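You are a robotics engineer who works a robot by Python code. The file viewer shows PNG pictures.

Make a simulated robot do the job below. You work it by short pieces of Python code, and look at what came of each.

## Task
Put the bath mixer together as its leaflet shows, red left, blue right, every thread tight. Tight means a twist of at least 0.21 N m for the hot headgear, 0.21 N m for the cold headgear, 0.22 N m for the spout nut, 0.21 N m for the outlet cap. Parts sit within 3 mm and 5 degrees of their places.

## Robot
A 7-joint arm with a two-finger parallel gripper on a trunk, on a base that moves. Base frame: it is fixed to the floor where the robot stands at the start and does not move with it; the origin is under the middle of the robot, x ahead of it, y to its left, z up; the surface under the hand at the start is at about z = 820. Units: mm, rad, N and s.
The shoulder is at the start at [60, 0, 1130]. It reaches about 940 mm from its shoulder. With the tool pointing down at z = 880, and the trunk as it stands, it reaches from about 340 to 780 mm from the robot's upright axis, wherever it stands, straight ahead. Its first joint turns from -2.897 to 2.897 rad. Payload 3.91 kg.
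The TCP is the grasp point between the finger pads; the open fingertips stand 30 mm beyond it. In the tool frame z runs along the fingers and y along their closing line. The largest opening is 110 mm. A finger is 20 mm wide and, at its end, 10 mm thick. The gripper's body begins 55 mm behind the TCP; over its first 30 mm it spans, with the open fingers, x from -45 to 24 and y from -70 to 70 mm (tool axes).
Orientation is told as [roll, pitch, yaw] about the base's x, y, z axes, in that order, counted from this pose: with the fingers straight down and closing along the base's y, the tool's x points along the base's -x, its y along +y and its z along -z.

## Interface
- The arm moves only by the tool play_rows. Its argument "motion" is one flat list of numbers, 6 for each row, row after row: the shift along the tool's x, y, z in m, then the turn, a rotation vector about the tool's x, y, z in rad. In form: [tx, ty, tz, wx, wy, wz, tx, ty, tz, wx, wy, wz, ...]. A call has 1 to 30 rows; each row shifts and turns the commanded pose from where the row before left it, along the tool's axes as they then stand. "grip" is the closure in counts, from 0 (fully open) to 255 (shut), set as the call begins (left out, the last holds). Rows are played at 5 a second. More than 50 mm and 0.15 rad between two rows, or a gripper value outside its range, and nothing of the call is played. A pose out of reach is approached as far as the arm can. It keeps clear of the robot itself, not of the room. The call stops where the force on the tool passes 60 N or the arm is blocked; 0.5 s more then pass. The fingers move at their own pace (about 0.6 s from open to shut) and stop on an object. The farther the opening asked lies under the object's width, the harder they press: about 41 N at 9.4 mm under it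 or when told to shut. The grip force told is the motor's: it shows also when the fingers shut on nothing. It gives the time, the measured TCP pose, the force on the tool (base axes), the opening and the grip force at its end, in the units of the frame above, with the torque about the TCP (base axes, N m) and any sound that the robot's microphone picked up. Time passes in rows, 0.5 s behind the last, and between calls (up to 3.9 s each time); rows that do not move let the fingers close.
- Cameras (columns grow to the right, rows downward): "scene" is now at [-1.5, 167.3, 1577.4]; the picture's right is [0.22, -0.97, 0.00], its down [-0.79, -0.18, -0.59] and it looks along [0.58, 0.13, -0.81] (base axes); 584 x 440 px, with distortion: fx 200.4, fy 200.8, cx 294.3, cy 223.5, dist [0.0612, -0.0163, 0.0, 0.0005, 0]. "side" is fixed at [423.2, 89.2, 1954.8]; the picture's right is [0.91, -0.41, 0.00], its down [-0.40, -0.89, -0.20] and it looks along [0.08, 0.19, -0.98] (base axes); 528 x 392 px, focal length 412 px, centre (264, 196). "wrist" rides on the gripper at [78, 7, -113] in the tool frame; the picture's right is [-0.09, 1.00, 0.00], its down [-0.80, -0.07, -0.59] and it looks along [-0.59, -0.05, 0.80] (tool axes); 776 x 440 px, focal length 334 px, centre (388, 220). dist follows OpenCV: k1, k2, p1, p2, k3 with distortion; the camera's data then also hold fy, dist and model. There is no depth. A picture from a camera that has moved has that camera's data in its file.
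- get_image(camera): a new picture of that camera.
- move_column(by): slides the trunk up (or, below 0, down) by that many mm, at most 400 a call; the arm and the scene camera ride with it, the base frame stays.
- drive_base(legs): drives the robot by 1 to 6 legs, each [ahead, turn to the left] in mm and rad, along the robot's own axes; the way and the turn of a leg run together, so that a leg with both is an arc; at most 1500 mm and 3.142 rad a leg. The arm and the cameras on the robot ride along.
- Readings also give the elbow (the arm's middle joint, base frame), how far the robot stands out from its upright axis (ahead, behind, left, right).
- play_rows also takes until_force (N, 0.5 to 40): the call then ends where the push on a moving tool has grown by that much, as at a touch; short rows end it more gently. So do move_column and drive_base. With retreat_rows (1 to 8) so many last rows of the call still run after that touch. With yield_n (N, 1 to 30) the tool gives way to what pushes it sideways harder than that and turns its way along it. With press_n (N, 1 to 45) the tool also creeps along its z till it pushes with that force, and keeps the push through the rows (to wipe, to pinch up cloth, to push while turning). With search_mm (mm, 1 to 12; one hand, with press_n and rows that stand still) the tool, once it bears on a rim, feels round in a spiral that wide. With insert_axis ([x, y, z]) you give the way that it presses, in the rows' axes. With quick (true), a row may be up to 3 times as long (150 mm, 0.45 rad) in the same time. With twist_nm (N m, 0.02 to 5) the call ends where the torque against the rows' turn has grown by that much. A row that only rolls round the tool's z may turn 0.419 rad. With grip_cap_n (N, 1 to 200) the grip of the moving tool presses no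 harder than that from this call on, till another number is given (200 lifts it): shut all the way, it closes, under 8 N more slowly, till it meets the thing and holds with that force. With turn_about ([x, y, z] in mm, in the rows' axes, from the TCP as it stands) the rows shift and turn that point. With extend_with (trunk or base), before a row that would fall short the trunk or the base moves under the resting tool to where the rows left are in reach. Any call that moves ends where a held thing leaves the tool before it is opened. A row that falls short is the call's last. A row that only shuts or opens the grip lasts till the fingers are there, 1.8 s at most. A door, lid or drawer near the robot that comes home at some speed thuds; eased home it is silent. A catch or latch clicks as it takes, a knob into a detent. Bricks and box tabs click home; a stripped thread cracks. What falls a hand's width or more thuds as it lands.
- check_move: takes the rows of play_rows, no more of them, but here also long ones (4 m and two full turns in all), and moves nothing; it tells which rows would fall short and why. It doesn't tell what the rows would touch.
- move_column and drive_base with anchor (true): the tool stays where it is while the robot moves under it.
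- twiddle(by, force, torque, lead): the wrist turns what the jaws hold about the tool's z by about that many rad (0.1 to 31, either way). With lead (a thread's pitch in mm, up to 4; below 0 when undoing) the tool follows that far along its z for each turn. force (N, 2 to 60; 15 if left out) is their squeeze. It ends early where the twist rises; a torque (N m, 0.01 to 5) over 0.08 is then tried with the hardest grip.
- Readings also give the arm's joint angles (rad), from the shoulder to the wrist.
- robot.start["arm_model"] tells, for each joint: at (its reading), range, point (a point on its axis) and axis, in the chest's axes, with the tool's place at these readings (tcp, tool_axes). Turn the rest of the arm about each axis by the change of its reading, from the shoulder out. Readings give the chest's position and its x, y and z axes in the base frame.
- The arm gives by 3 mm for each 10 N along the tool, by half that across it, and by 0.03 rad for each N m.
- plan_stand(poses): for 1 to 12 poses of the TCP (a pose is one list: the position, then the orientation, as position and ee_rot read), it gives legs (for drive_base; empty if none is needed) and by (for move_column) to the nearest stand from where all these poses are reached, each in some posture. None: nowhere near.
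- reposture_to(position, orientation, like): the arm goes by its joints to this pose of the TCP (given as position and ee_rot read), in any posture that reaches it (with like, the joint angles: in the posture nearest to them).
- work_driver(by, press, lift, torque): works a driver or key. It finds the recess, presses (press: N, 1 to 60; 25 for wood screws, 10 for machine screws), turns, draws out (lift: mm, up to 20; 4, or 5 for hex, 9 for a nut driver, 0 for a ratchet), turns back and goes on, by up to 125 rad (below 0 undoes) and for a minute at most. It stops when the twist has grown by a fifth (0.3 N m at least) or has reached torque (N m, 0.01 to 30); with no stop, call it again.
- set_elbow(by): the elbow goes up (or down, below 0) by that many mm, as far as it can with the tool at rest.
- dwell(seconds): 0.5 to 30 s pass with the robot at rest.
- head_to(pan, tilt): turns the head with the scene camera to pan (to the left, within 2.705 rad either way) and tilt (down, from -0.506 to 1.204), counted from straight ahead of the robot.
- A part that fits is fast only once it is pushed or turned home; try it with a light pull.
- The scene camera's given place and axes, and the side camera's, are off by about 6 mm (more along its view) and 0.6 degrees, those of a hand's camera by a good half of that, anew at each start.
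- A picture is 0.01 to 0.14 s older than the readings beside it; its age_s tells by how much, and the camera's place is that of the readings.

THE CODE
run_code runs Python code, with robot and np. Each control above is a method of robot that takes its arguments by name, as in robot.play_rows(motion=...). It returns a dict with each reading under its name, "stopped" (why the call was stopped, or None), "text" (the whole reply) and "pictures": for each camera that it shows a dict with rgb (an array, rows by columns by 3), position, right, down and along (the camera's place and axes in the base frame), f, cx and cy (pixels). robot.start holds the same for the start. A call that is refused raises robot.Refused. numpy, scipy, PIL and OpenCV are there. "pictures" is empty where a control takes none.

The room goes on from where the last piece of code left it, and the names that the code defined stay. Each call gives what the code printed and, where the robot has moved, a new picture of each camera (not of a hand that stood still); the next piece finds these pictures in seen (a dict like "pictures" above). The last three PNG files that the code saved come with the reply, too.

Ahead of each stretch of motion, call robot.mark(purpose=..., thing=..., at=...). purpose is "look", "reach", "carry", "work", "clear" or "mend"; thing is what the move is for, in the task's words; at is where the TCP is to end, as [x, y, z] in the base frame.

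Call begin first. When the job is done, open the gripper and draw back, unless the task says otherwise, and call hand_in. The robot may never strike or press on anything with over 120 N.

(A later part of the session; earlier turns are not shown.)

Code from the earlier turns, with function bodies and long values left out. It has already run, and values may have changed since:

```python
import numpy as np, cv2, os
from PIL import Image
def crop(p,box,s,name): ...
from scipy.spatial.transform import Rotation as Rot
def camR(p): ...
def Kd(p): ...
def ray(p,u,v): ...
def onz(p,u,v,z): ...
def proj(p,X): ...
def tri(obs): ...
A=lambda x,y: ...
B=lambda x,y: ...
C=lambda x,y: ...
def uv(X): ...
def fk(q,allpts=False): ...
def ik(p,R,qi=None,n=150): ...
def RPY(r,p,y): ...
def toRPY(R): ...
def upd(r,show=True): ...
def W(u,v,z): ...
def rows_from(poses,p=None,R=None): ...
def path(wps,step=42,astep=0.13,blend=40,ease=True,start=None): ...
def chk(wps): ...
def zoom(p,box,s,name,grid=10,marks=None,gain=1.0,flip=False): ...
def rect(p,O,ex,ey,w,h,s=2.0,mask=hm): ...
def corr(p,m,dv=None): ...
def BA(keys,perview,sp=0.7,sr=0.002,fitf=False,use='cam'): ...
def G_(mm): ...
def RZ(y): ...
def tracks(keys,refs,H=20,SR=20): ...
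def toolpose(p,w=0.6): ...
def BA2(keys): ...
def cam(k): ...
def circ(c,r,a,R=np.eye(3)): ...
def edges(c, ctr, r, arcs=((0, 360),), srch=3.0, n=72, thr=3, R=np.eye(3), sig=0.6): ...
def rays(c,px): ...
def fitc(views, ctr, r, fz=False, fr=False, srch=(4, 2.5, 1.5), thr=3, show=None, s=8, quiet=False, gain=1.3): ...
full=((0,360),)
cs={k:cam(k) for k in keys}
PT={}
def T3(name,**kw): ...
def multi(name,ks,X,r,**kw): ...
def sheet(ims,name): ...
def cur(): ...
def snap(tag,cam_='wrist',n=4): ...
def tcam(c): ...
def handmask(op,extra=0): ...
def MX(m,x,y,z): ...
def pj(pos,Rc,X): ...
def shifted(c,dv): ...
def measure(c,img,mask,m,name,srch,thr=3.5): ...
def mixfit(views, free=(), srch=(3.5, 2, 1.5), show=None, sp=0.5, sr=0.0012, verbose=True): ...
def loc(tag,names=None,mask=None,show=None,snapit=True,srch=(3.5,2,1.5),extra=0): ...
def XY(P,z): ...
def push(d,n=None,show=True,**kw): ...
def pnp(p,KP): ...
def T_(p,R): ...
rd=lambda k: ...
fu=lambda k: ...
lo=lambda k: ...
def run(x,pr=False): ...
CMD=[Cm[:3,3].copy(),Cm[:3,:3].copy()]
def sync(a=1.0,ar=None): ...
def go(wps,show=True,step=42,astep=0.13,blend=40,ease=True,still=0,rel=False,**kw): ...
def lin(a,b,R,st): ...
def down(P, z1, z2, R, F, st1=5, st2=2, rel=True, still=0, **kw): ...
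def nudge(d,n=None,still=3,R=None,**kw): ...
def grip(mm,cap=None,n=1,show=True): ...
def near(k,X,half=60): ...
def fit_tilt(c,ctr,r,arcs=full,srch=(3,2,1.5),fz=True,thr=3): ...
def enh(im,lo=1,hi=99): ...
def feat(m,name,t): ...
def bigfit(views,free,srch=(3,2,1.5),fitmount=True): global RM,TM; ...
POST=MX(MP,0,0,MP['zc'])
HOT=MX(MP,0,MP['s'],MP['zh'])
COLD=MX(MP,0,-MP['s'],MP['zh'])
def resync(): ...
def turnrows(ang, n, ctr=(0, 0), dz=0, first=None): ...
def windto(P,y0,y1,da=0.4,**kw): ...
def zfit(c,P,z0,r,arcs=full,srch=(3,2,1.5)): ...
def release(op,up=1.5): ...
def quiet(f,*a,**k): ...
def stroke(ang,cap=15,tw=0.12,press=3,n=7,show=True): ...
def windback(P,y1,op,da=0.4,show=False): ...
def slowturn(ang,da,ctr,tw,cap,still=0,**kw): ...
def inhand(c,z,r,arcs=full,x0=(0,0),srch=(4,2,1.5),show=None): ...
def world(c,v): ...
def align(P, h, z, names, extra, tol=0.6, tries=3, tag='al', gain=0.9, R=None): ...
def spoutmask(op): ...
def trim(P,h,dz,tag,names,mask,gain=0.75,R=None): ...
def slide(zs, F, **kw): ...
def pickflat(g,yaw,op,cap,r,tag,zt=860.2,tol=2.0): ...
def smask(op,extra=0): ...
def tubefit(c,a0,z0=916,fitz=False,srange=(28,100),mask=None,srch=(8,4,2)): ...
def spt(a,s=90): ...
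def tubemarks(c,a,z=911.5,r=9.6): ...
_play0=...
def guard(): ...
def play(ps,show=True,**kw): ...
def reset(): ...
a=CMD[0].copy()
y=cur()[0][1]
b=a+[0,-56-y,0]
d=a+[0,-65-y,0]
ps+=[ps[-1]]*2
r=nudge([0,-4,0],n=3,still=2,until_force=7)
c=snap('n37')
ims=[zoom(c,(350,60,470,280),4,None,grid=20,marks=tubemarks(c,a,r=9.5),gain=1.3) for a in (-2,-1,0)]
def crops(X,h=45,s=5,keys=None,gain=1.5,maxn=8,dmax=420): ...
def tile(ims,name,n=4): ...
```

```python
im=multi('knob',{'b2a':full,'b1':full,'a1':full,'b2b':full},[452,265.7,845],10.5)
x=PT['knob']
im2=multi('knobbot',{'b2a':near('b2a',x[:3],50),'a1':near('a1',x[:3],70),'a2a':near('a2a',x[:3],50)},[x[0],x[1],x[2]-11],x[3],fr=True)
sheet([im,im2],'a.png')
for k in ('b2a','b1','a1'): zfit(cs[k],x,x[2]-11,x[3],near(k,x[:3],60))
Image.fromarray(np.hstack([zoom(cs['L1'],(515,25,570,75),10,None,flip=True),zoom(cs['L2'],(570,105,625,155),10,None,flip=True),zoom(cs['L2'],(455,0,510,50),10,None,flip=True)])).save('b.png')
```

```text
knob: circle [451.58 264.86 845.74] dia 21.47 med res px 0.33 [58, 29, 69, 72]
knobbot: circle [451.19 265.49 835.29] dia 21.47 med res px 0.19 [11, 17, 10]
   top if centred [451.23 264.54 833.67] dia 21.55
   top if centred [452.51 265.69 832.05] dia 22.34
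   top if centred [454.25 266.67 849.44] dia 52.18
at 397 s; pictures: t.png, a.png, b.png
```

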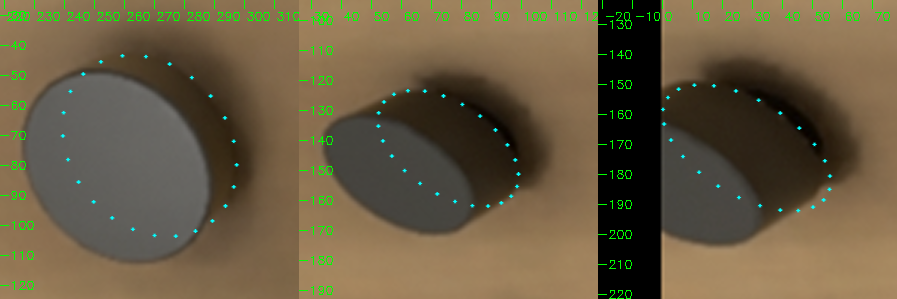

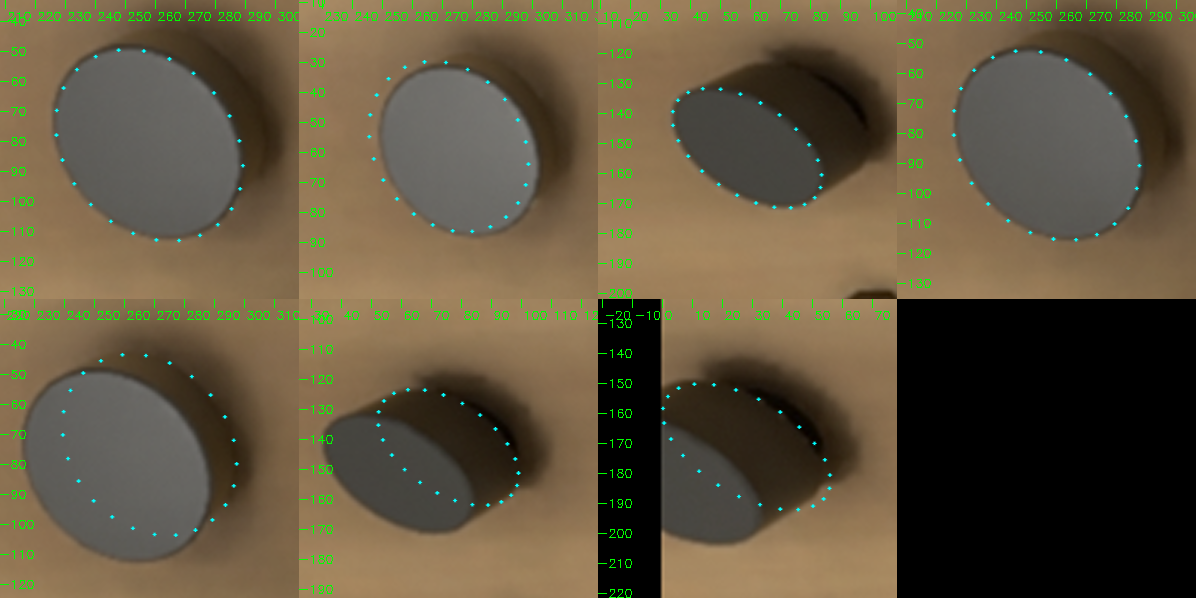

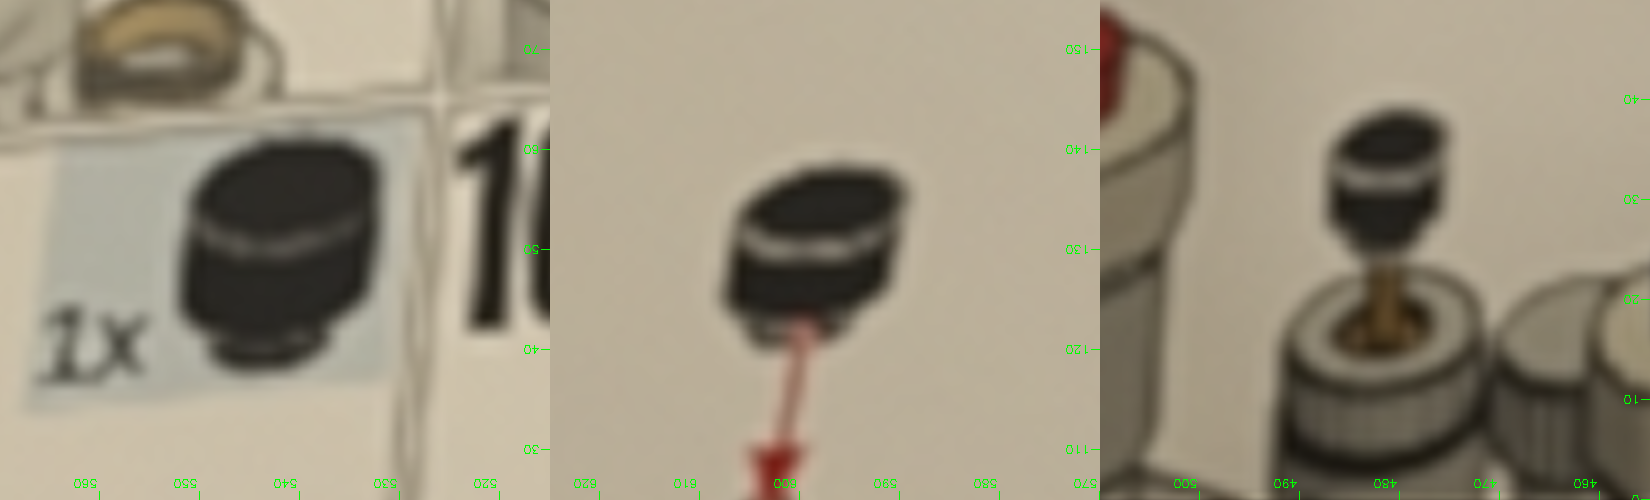

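```python
K=np.array([451.6,264.9,846.])
robot.mark(purpose='reach',thing='black diverter knob',at=[451.6,264.9,863.5])
p=CMD[0].copy()
r=go([(p+[0,12,6],RZ(0.05)),(np.array([672,-48,978.]),RZ(0.05)),(np.array([480,225,950.]),RZ(0.2)),(XY(K,915),RZ(0.2)),(XY(K,890),RZ(0.2))],blend=25,grip=G_(42))
c=snap('k1'); x=fitc([(c,full)],K,10.8,fz=True,srch=(8,4,2,1.5))
im=multi('knob',{'b2a':full,'k1':full,'a1':full,'b2b':full},x[:3],10.8)
```

```text
t 399.8 stop: None pos [451.9, 266.9, 887.7] rot [0.003, -0.003, 0.197] F [0.4, 0.0, -0.4] T [0.0, 0.01, 0.01] open 42.0 ff 0.0
   > joints allow a turn about the tool's z of: [3.665, -4.538]
   meas-aim [ 0.3  2.  -2.3] [ 3.53 -2.35 -3.  ] q [-0.288, 0.295, 0.169, 2.361, -0.099, 0.487, 0.567]
circle [451.29 265.51 846.  ] dia 21.66 med res px 0.26 [69]
knob: circle [451.47 265.05 845.97] dia 21.45 med res px 0.3 [52, 65, 69, 72]
at 400 s; pictures: scene, wrist, side, t.png
```

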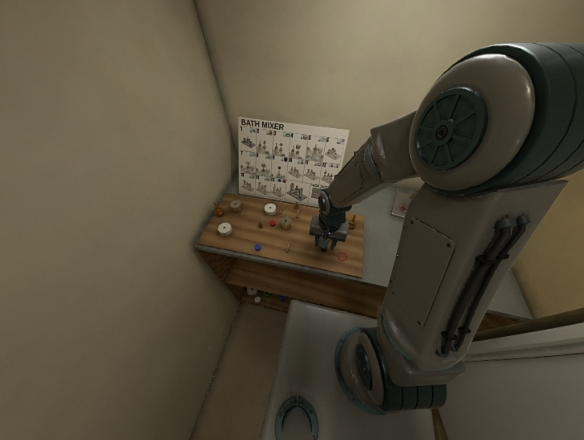

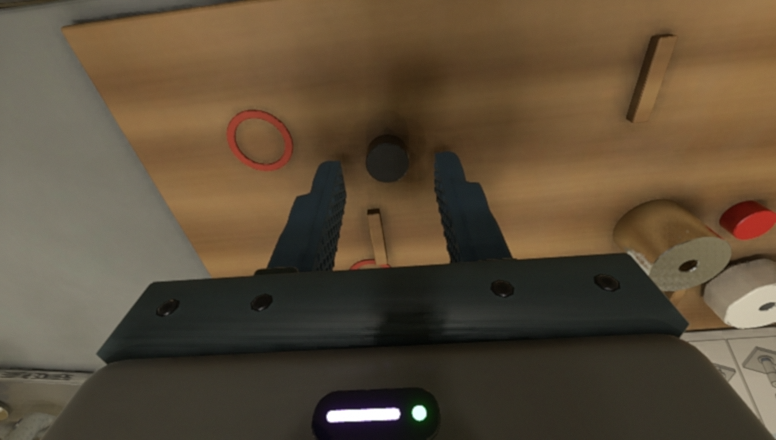

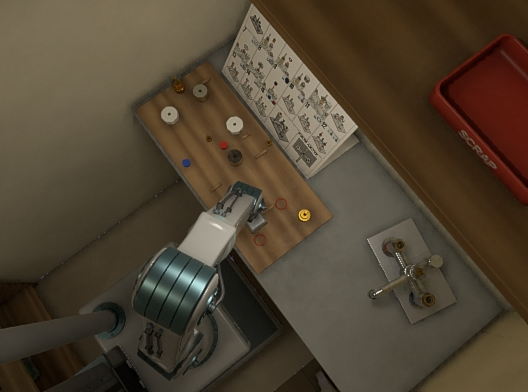

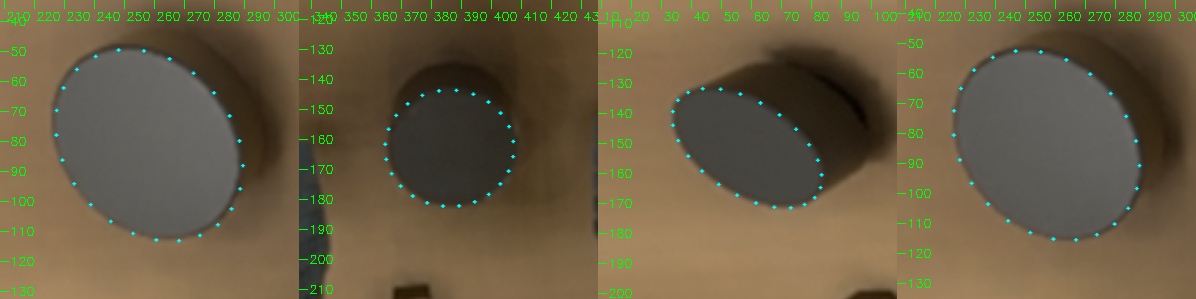

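```python
K=np.array([451.4,265.3,846.])
sync(0.6,0.3)
r=go([(XY(K,875),RZ(0.2)),(XY(K,863),RZ(0.2))],step=10,blend=5,grip=G_(34))
c=snap('k2'); x=fitc([(c,full)],K,10.8,fz=True,srch=(4,2,1.5)); d=c['R'].T@(x[:3]-c['tcp']); print('in tool',d,c['tcp'])
if np.linalg.norm(d[:2])<2 and c['tcp'][2]>860.8:
    nudge([0,0,0],n=1,still=1,grip=255,grip_cap_n=25)
    c=snap('k3'); h=inhand(c,846-c['tcp'][2],10.8,arcs=((-50,50),(130,230)),show='a.png'); print(h)
```

```text
t 401.0 stop: None pos [450.1, 264.4, 863.7] rot [0.003, -0.001, 0.199] F [0.4, 0.5, -0.2] T [-0.02, 0.02, 0.02] open 34.0 ff 0.1
   > joints allow a turn about the tool's z of: [3.665, -4.538]
   meas-aim [-1.3 -0.9  0.7] [ 3.14 -0.39 -1.  ] q [-0.304, 0.356, 0.148, 2.377, -0.126, 0.412, 0.586]
circle [450.47 265.21 846.  ] dia 21.47 med res px 0.26 [65]
in tool [-0.87  0.69 17.51] [449.76 264.31 863.51]
t 401.9 stop: None pos [450.3, 264.7, 863.5] rot [0.002, -0.001, 0.199] F [0.6, -0.6, 1.8] T [0.02, 0.03, 0.02] open 21.0 ff 21.7
   > mean force: [-0.32, -0.08, 0.2]
   > joints allow a turn about the tool's z of: [3.665, -4.538]
circle [  0.04  -0.38 -17.31] dia 22.13 med res px 0.31 [38]
[  0.04  -0.38 -17.31]
at 402 s; pictures: scene, wrist, side, a.png
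```

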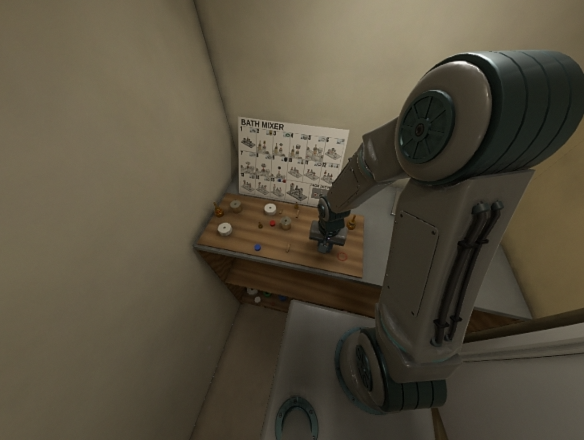

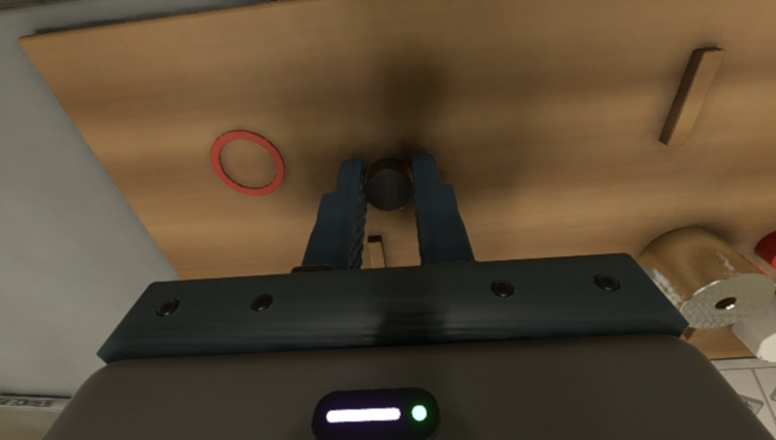

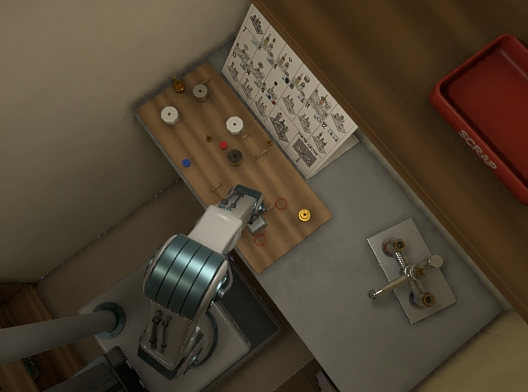

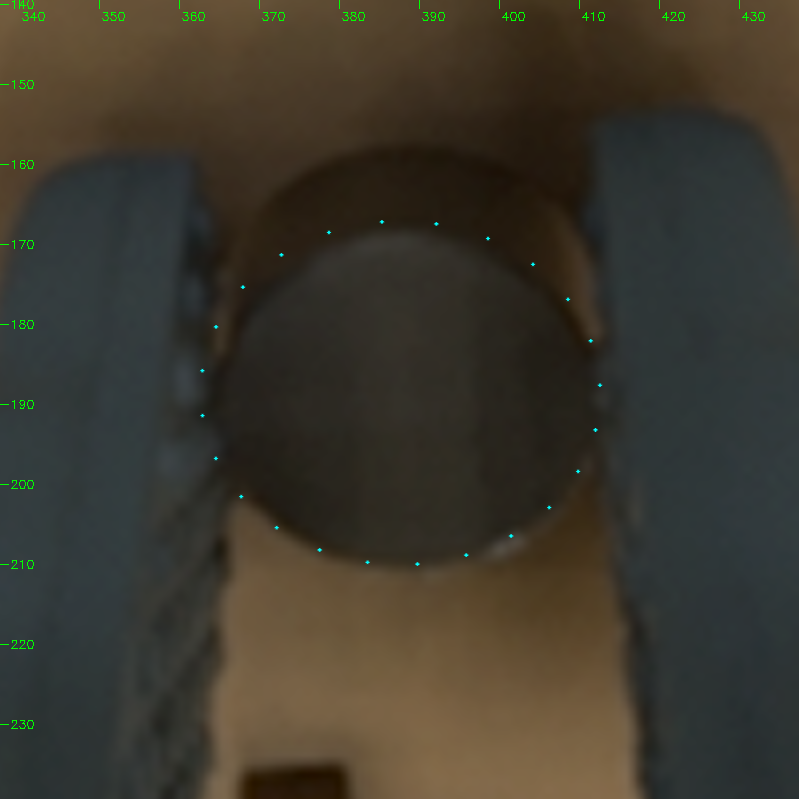

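```python
robot.mark(purpose='carry',thing='black diverter knob',at=[float(POST[0]),float(POST[1]),992])
p=CMD[0].copy()
r=go([(p+[0,0,40],RZ(0.2)),(np.array([520,195,985.]),RZ(0.17)),(np.array([750,-20,1035.]),RZ(0.1)),(XY(POST,1030),RZ(0.1)),(XY(POST,1014),RZ(0.1))],blend=30)
c=snap('k4'); h=inhand(c,-17.3,10.8,arcs=((-60,60),(120,240)),show='a.png'); print(h)
NK=['hot_o','cold_o','hot_i','cold_i','hot_k','cold_k','back','left','right','tt']
c=loc('k4',names=NK,mask=smask(21,(13,-34,-17)),snapit=False,show='b.png'); print(world(c,[h[0],h[1],-33.9])-XY(POST,968.1))
```

```text
t 405.1 stop: None pos [773.1, -47.0, 1015.3] rot [-0.001, -0.002, 0.101] F [0.0, 0.2, 0.2] T [0.02, 0.01, -0.03] open 21.0 ff 22.4
   > joints allow a turn about the tool's z of: [3.665, -3.142]
   meas-aim [-0.71 -2.22  1.3 ] [-0.79 -2.09  1.  ] q [0.356, 0.644, -0.063, 1.297, 0.04, 1.199, -0.297]
circle [  0.43  -0.09 -17.3 ] dia 21.85 med res px 0.17 [40]
[  0.43  -0.09 -17.3 ]
n 465 med px 0.24
   k4 [ 0.07 -0.23  0.69 -0.18  0.85  0.25]
   tcp [ 772.73  -47.41 1016.14] rpy mrad [ -0.54  -1.28 103.89]
[-0.59 -2.69 14.14]
at 405 s; pictures: scene, wrist, side, a.png, b.png
```

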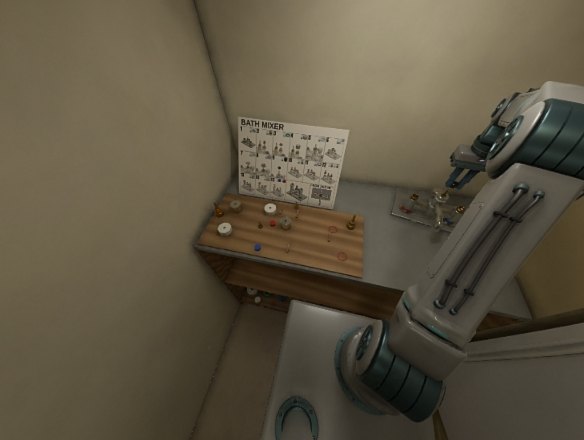

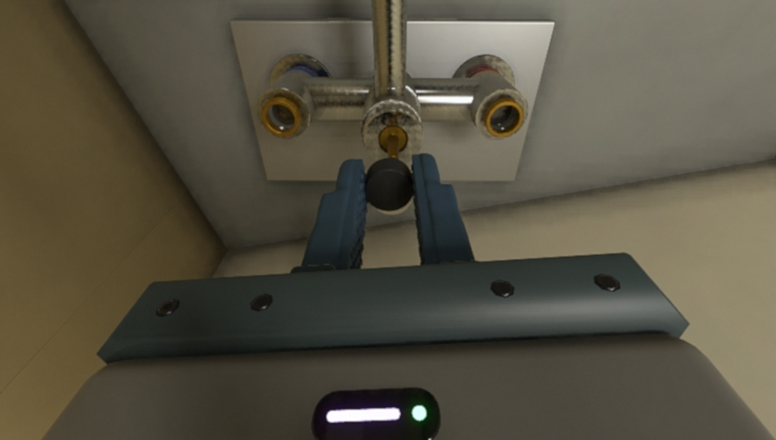

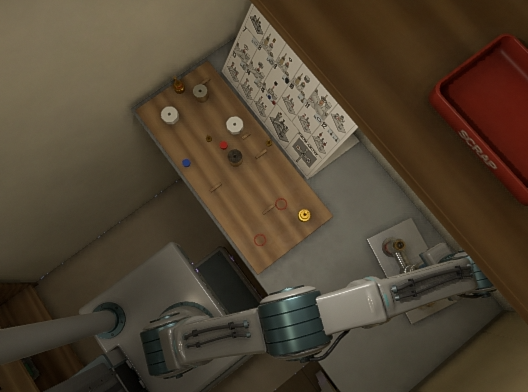

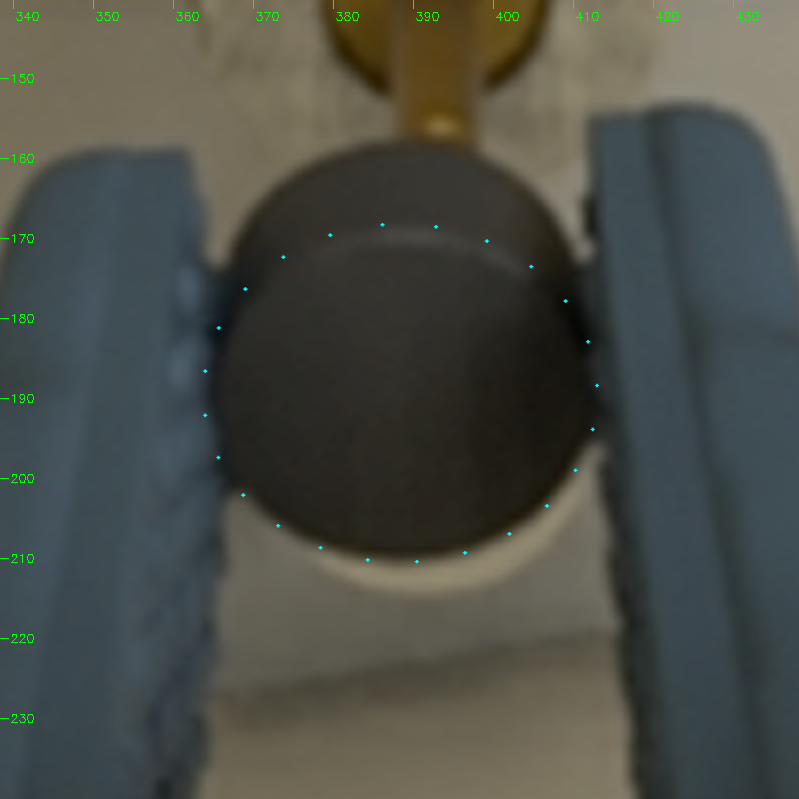

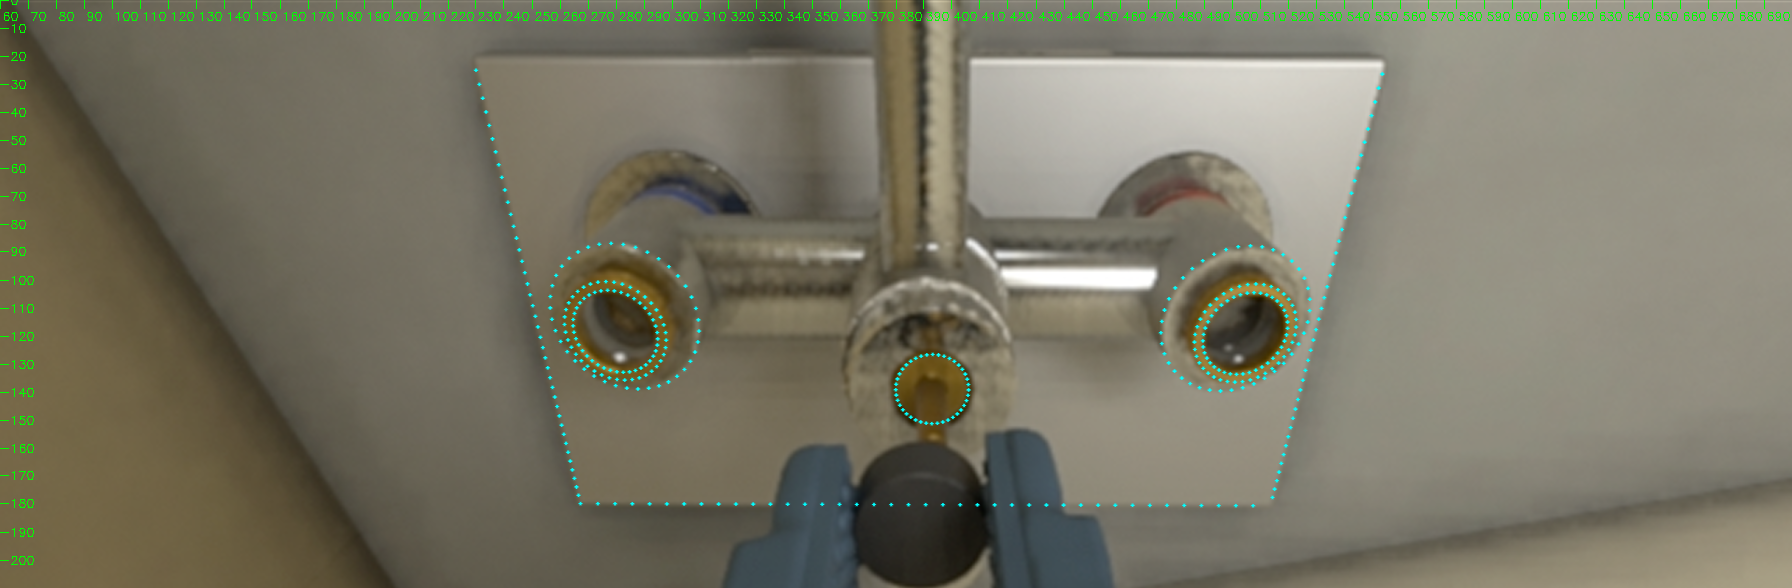

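```python
hk=np.array([0.45,-0.05,-33.9]); mk=smask(21,(13,-34,-17))
c,e=trim(XY(POST,968.1),hk,-11,'k5',NK,mk,gain=0.7)
if np.linalg.norm(e[:2])>0.5: c,e=trim(XY(POST,968.1),hk,-1,'k5',NK,mk,gain=0.7)
if np.linalg.norm(e[:2])<0.7:
    r=slide([(1002-18,1.5)],4)
    c=loc('k6',names=NK,mask=mk); print(world(c,hk)-XY(POST,968.1)); print(inhand(c,-17.3,10.8,arcs=((-60,60),(120,240))))
```

```text
off [0.4  0.13 1.2 ] tcp [ 773.74  -44.65 1003.2 ] F [-0.5, -0.2, -0.6] rpy [ -0.03  -0.49 103.47]
t 408.3 stop: stopped in row 8: the force on the tool changed by as much as was asked; the commanded pose now lies on the row's line, as far along as the tool got pos [773.6, -44.8, 995.7] rot [-0.001, -0.002, 0.101] F [-0.5, 0.1, -0.8] T [-0.02, 0.05, -0.02] open 21.0 ff 21.5
   > joints allow a turn about the tool's z of: [3.84, -3.316]
   > stopped in row 8: the force on the tool changed by as much as was asked; the commanded pose now lies on the row's line, as far along as the tool got
n 451 med px 0.23
   k6 [-0.43  0.17  0.01  0.67  1.21  0.17]
   tcp [773.64 -44.81 995.39] rpy mrad [ -1.14  -0.89 103.36]
[ 0.32 -0.07 -6.61]
circle [  0.48  -0.09 -17.3 ] dia 21.8 med res px 0.21 [44]
[  0.48  -0.09 -17.3 ]
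at 408 s; pictures: scene, wrist, side
```

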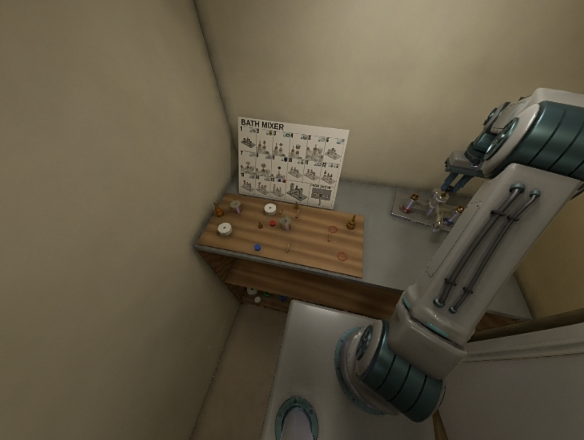

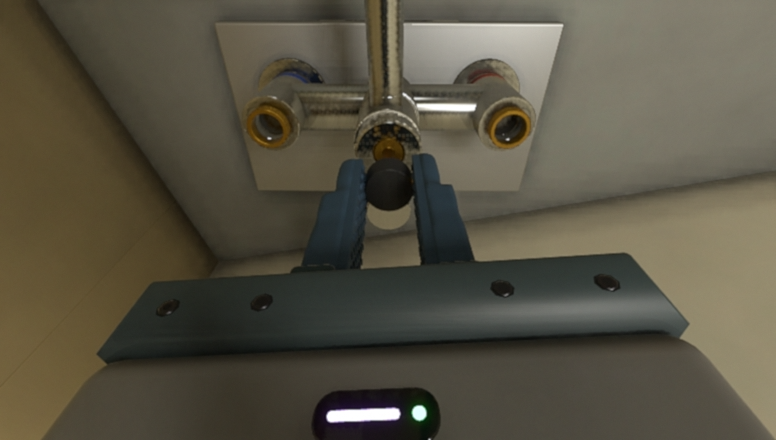

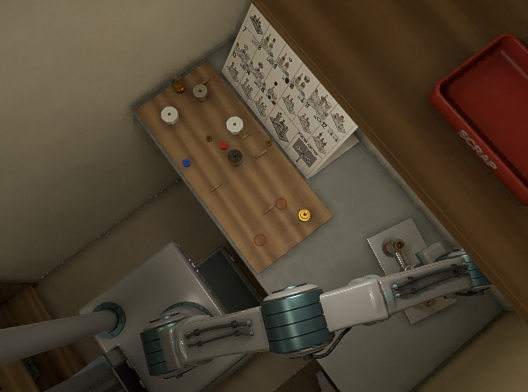

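```python
CMD[0]=cur()[0]; sync(0,0.6)
robot.mark(purpose='work',thing='black diverter knob',at=[float(POST[0]),float(POST[1]),991])
r=slide([(984,1.2)],18,grip=255,grip_cap_n=200)
c=loc('k7',names=NK,mask=mk); print(world(c,hk)-XY(POST,968.1)); print(inhand(c,-17.3,10.8,arcs=((-60,60),(120,240))))
```

```text
t 410.5 stop: None pos [774.0, -44.6, 992.1] rot [-0.004, -0.007, 0.104] F [2.2, -1.3, 17.9] T [-0.01, 0.01, 0.03] open 21.0 ff 39.8
   > joints allow a turn about the tool's z of: [3.84, -3.316]
   > heard: snap
n 460 med px 0.23
   k7 [-0.41 -0.15  0.15  0.5   1.75 -0.23]
   tcp [773.13 -44.85 993.17] rpy mrad [ -2.72  -5.93 103.36]
[-0.02 -0.14 -8.83]
circle [  0.66  -0.08 -17.3 ] dia 21.61 med res px 0.22 [45]
[  0.66  -0.08 -17.3 ]
at 411 s; pictures: scene, wrist, side
```

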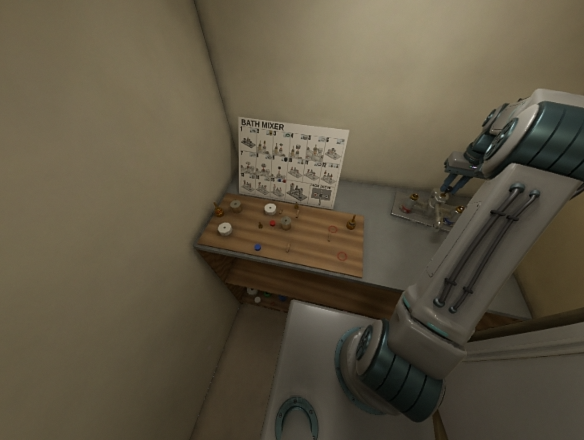

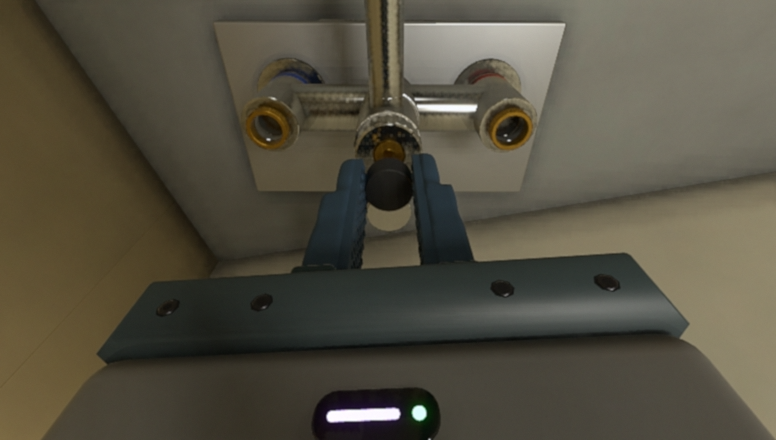

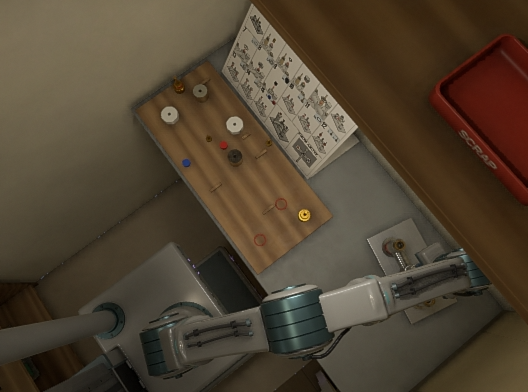

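```python
print(CMD[0]-cur()[0])
dz=cur()[0][2]-CMD[0][2]+2.0
r=_play0(lin(CMD[0],CMD[0]+[0,0,dz],CMD[1],4)+[(CMD[0]+[0,0,dz],CMD[1])]*2)
tile(crops(np.array([592.6,440.6,843.]),h=45,s=5)+crops(np.array([440.7,523.6,843.]),h=45,s=5),'a.png')
tile(crops(XY(HOT,900),h=45,s=5,maxn=4)+crops(XY(COLD,900),h=45,s=5,maxn=4),'b.png')
```

```text
[ 0.52  0.04 -9.17]
t 411.6 stop: None pos [774.2, -44.7, 992.3] rot [-0.001, 0.004, 0.104] F [-3.6, -0.7, -3.7] T [-0.03, 0.01, 0.05] open 21.0 ff 39.5
   > mean force: [-3.44, -1.24, -4.12]
   > joints allow a turn about the tool's z of: [3.84, -3.316]
[('y1', 224), ('n1', 224), ('y1c', 224), ('c1', 236), ('L3', 249)]
[('y2', 184), ('y3', 185), ('a3', 188), ('a2a', 188), ('g1', 206), ('a1', 209), ('y1c', 213), ('y1', 213)]
[('c15', 160), ('a8', 168), ('s8', 174), ('n33', 185), ('n9', 188), ('c14_0', 191), ('c14_3', 191), ('c14_1', 192), ('c14_2', 192), ('c8', 192), ('c7', 193), ('n16', 193), ('c11', 193), ('c6', 194), ('n26', 194), ('b7', 195), ('c5', 196), ('a7', 197), ('n32', 198), ('a6_2', 200), ('a6_1', 201), ('b4', 201), ('n13', 201), ('a6_0', 202), ('a5', 202), ('n6', 205), ('n12', 206), ('c4', 206), ('n17', 207), ('s6', 207), ('s5', 209), ('n10', 210), ('n27', 210), ('m2', 210), ('n11', 213), ('m1', 213), ('n5', 213), ('n18', 218), ('n31', 218), ('n25', 219), ('n8', 224), ('n19', 224), ('n30', 226), ('n34', 226), ('n24', 228), ('k7', 230), ('k6', 231), ('a4', 238), ('k5', 238), ('n4', 241), ('b3', 242), ('s4', 250), ('k4', 251), ('s9', 255)]
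[('g7', 157), ('m4', 157), ('m5', 157), ('g6', 165), ('c16', 171), ('m3', 174), ('a8', 174), ('g5', 175), ('n19', 176), ('c17', 176), ('s8', 178), ('c13_5', 180), ('c13_6', 181), ('c13_4', 181), ('c13_7', 181), ('c13_1', 181), ('c13_3', 181), ('c9', 181), ('c10', 182), ('c13_2', 182), ('c12_1', 182), ('c13_0', 182), ('c12_0', 183), ('n18', 186), ('n25', 186), ('n31', 186), ('n8', 187), ('g8', 192), ('n11', 193), ('n30', 195), ('n10', 195), ('n24', 196), ('n27', 197), ('n17', 198), ('n12', 199), ('b7', 201), ('a7', 202), ('n13', 204), ('a6_2', 206), ('a6_1', 206), ('b4', 206), ('a6_0', 207), ('a5', 208), ('n32', 208), ('n6', 210), ('s6', 211), ('n16', 211), ('s5', 212), ('n26', 213), ('n5', 218), ('n9', 220), ('n33', 220), ('m2', 221), ('k7', 229), ('k6', 231), ('n7', 233), ('k5', 238), ('a4', 242), ('n4', 244), ('b3', 245), ('k4', 249), ('s4', 253), ('s9', 259), ('m1', 272)]
at 412 s; pictures: scene, wrist, side, a.png, b.png
```

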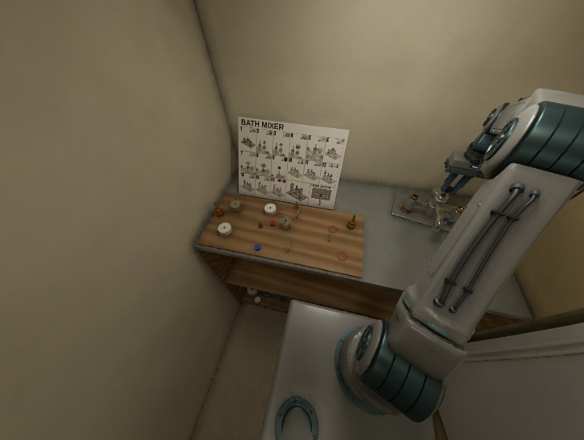

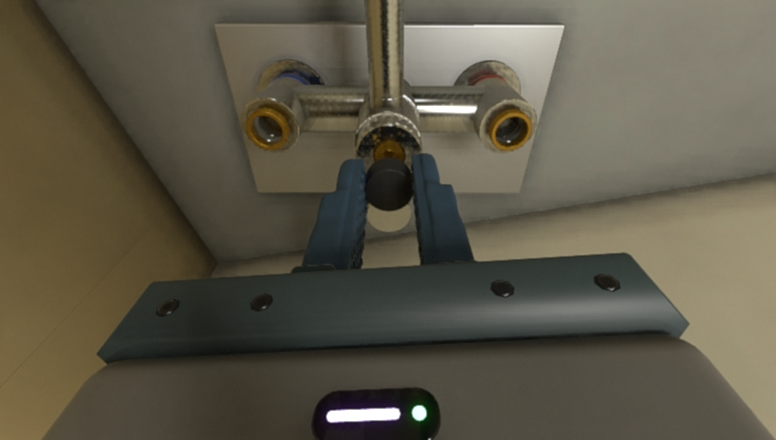

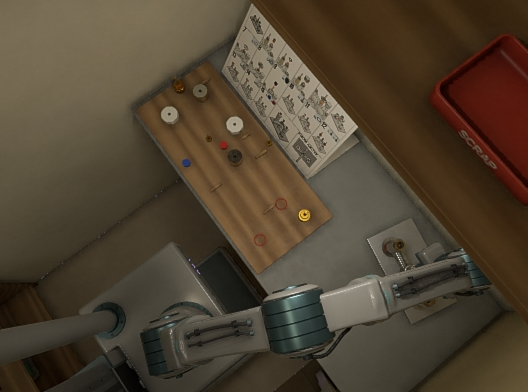

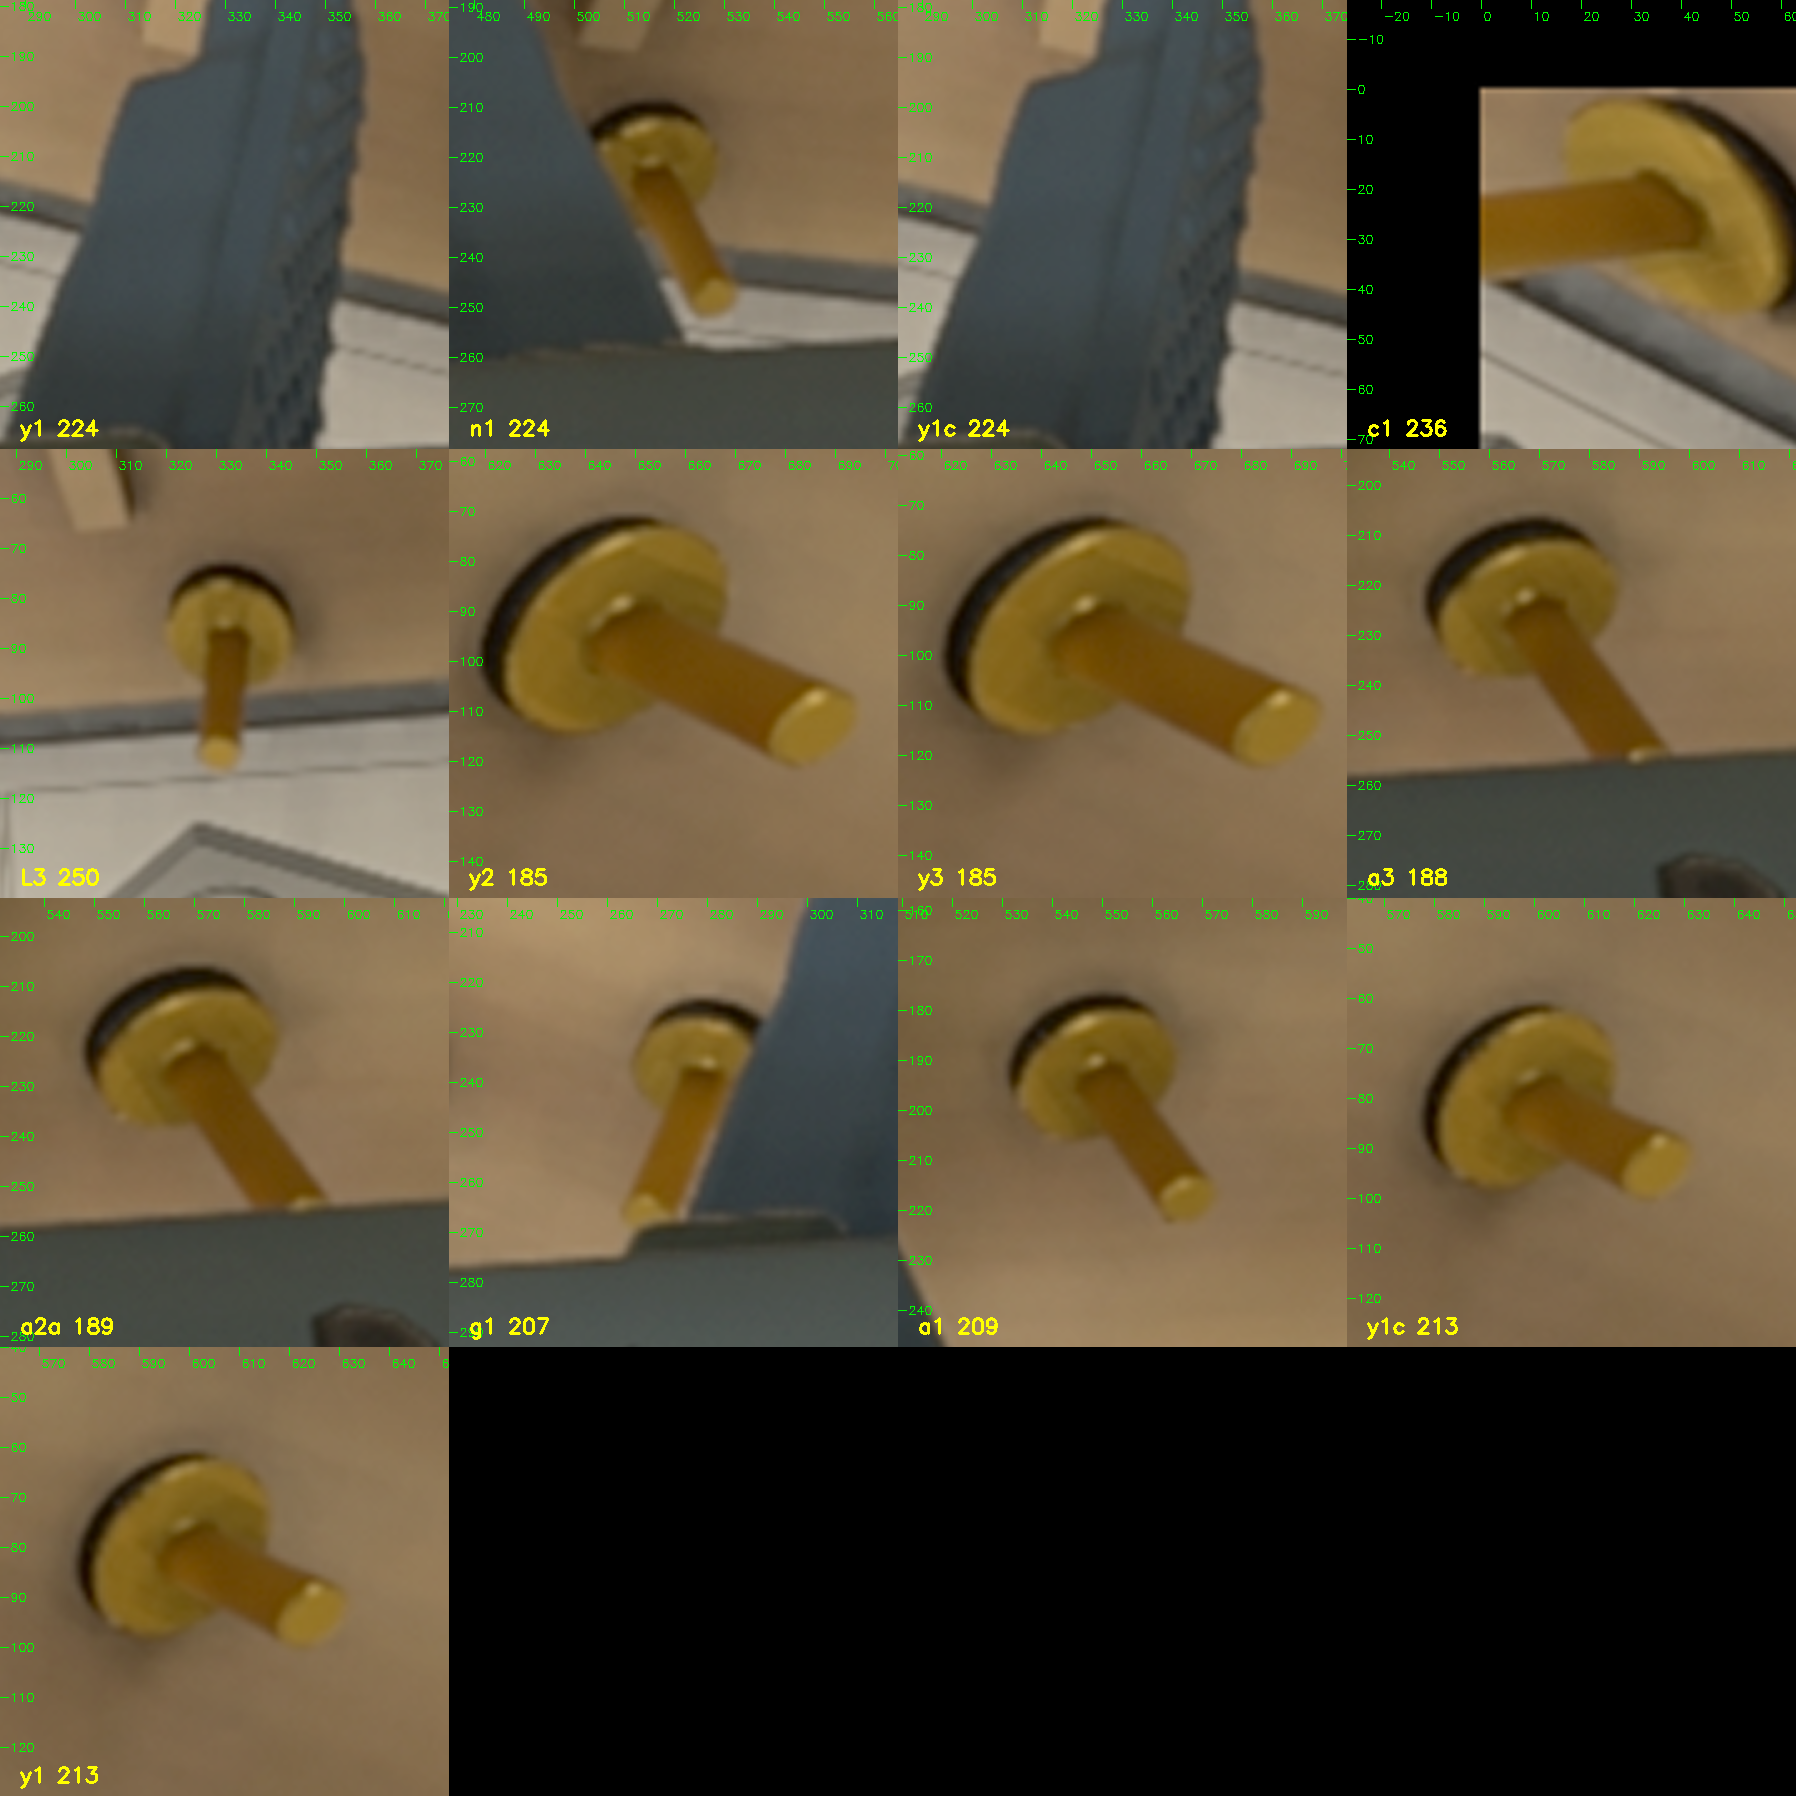

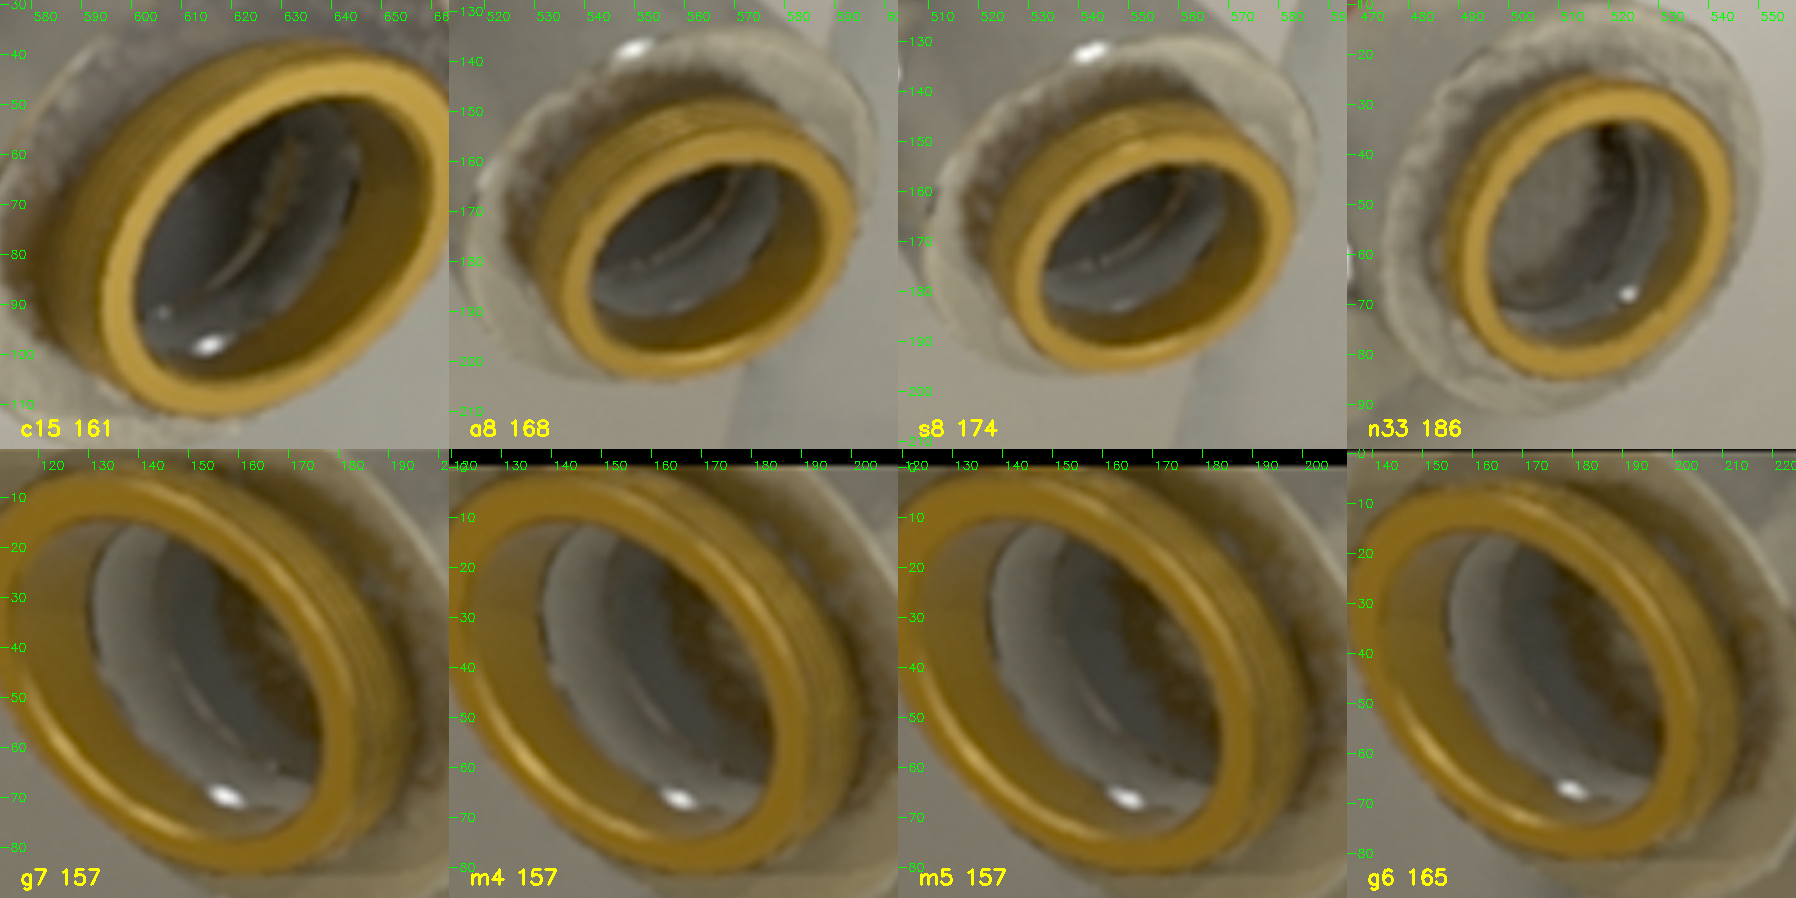

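```python
A=np.arange(0,2*np.pi,0.25)
ims=[]
for k,P in (('g7',COLD),('c15',HOT),('n33',HOT),('n19',COLD)):
    c=cs[k]; q=proj(c,XY(P,902))
    for zs in ((897.8,),(889.8,),(886.8,)):
        ims.append(zoom(c,(q[0]-42,q[1]-42,q[0]+42,q[1]+42),5,None,gain=1.8,marks=[proj(c,circ(XY(P,z),9.9,A)) for z in zs])[:415,:415])
tile(ims,'b.png',3)
J2=np.array([440.7,523.6,0])
i1=multi('j2disc',{'y2':full,'a2a':full,'a1':full,'y1c':full},XY(J2,833.7),8.6)
i2=multi('j2top',{'y2':full,'a1':full,'y1c':full,'g1':full},XY(PT['j2disc'],858),2.8,srch=(5,3,1.5))
i3=multi('j1top',{'n1':full,'L3':full},XY(PT['jumper1'],858),2.8,srch=(5,3,1.5))
sheet([i1,i2,i3],'a.png')
```

```text
j2disc: circle [440.04 523.98 833.61] dia 17.6 med res px 0.44 [61, 65, 65, 51]
j2top: circle [440.39 523.91 857.76] dia 5.51 med res px 0.49 [57, 69, 72, 71]
j1top: circle [594.94 440.31 856.4 ] dia 5.28 med res px 0.3 [45, 66]
at 412 s; pictures: b.png, t.png, a.png
```

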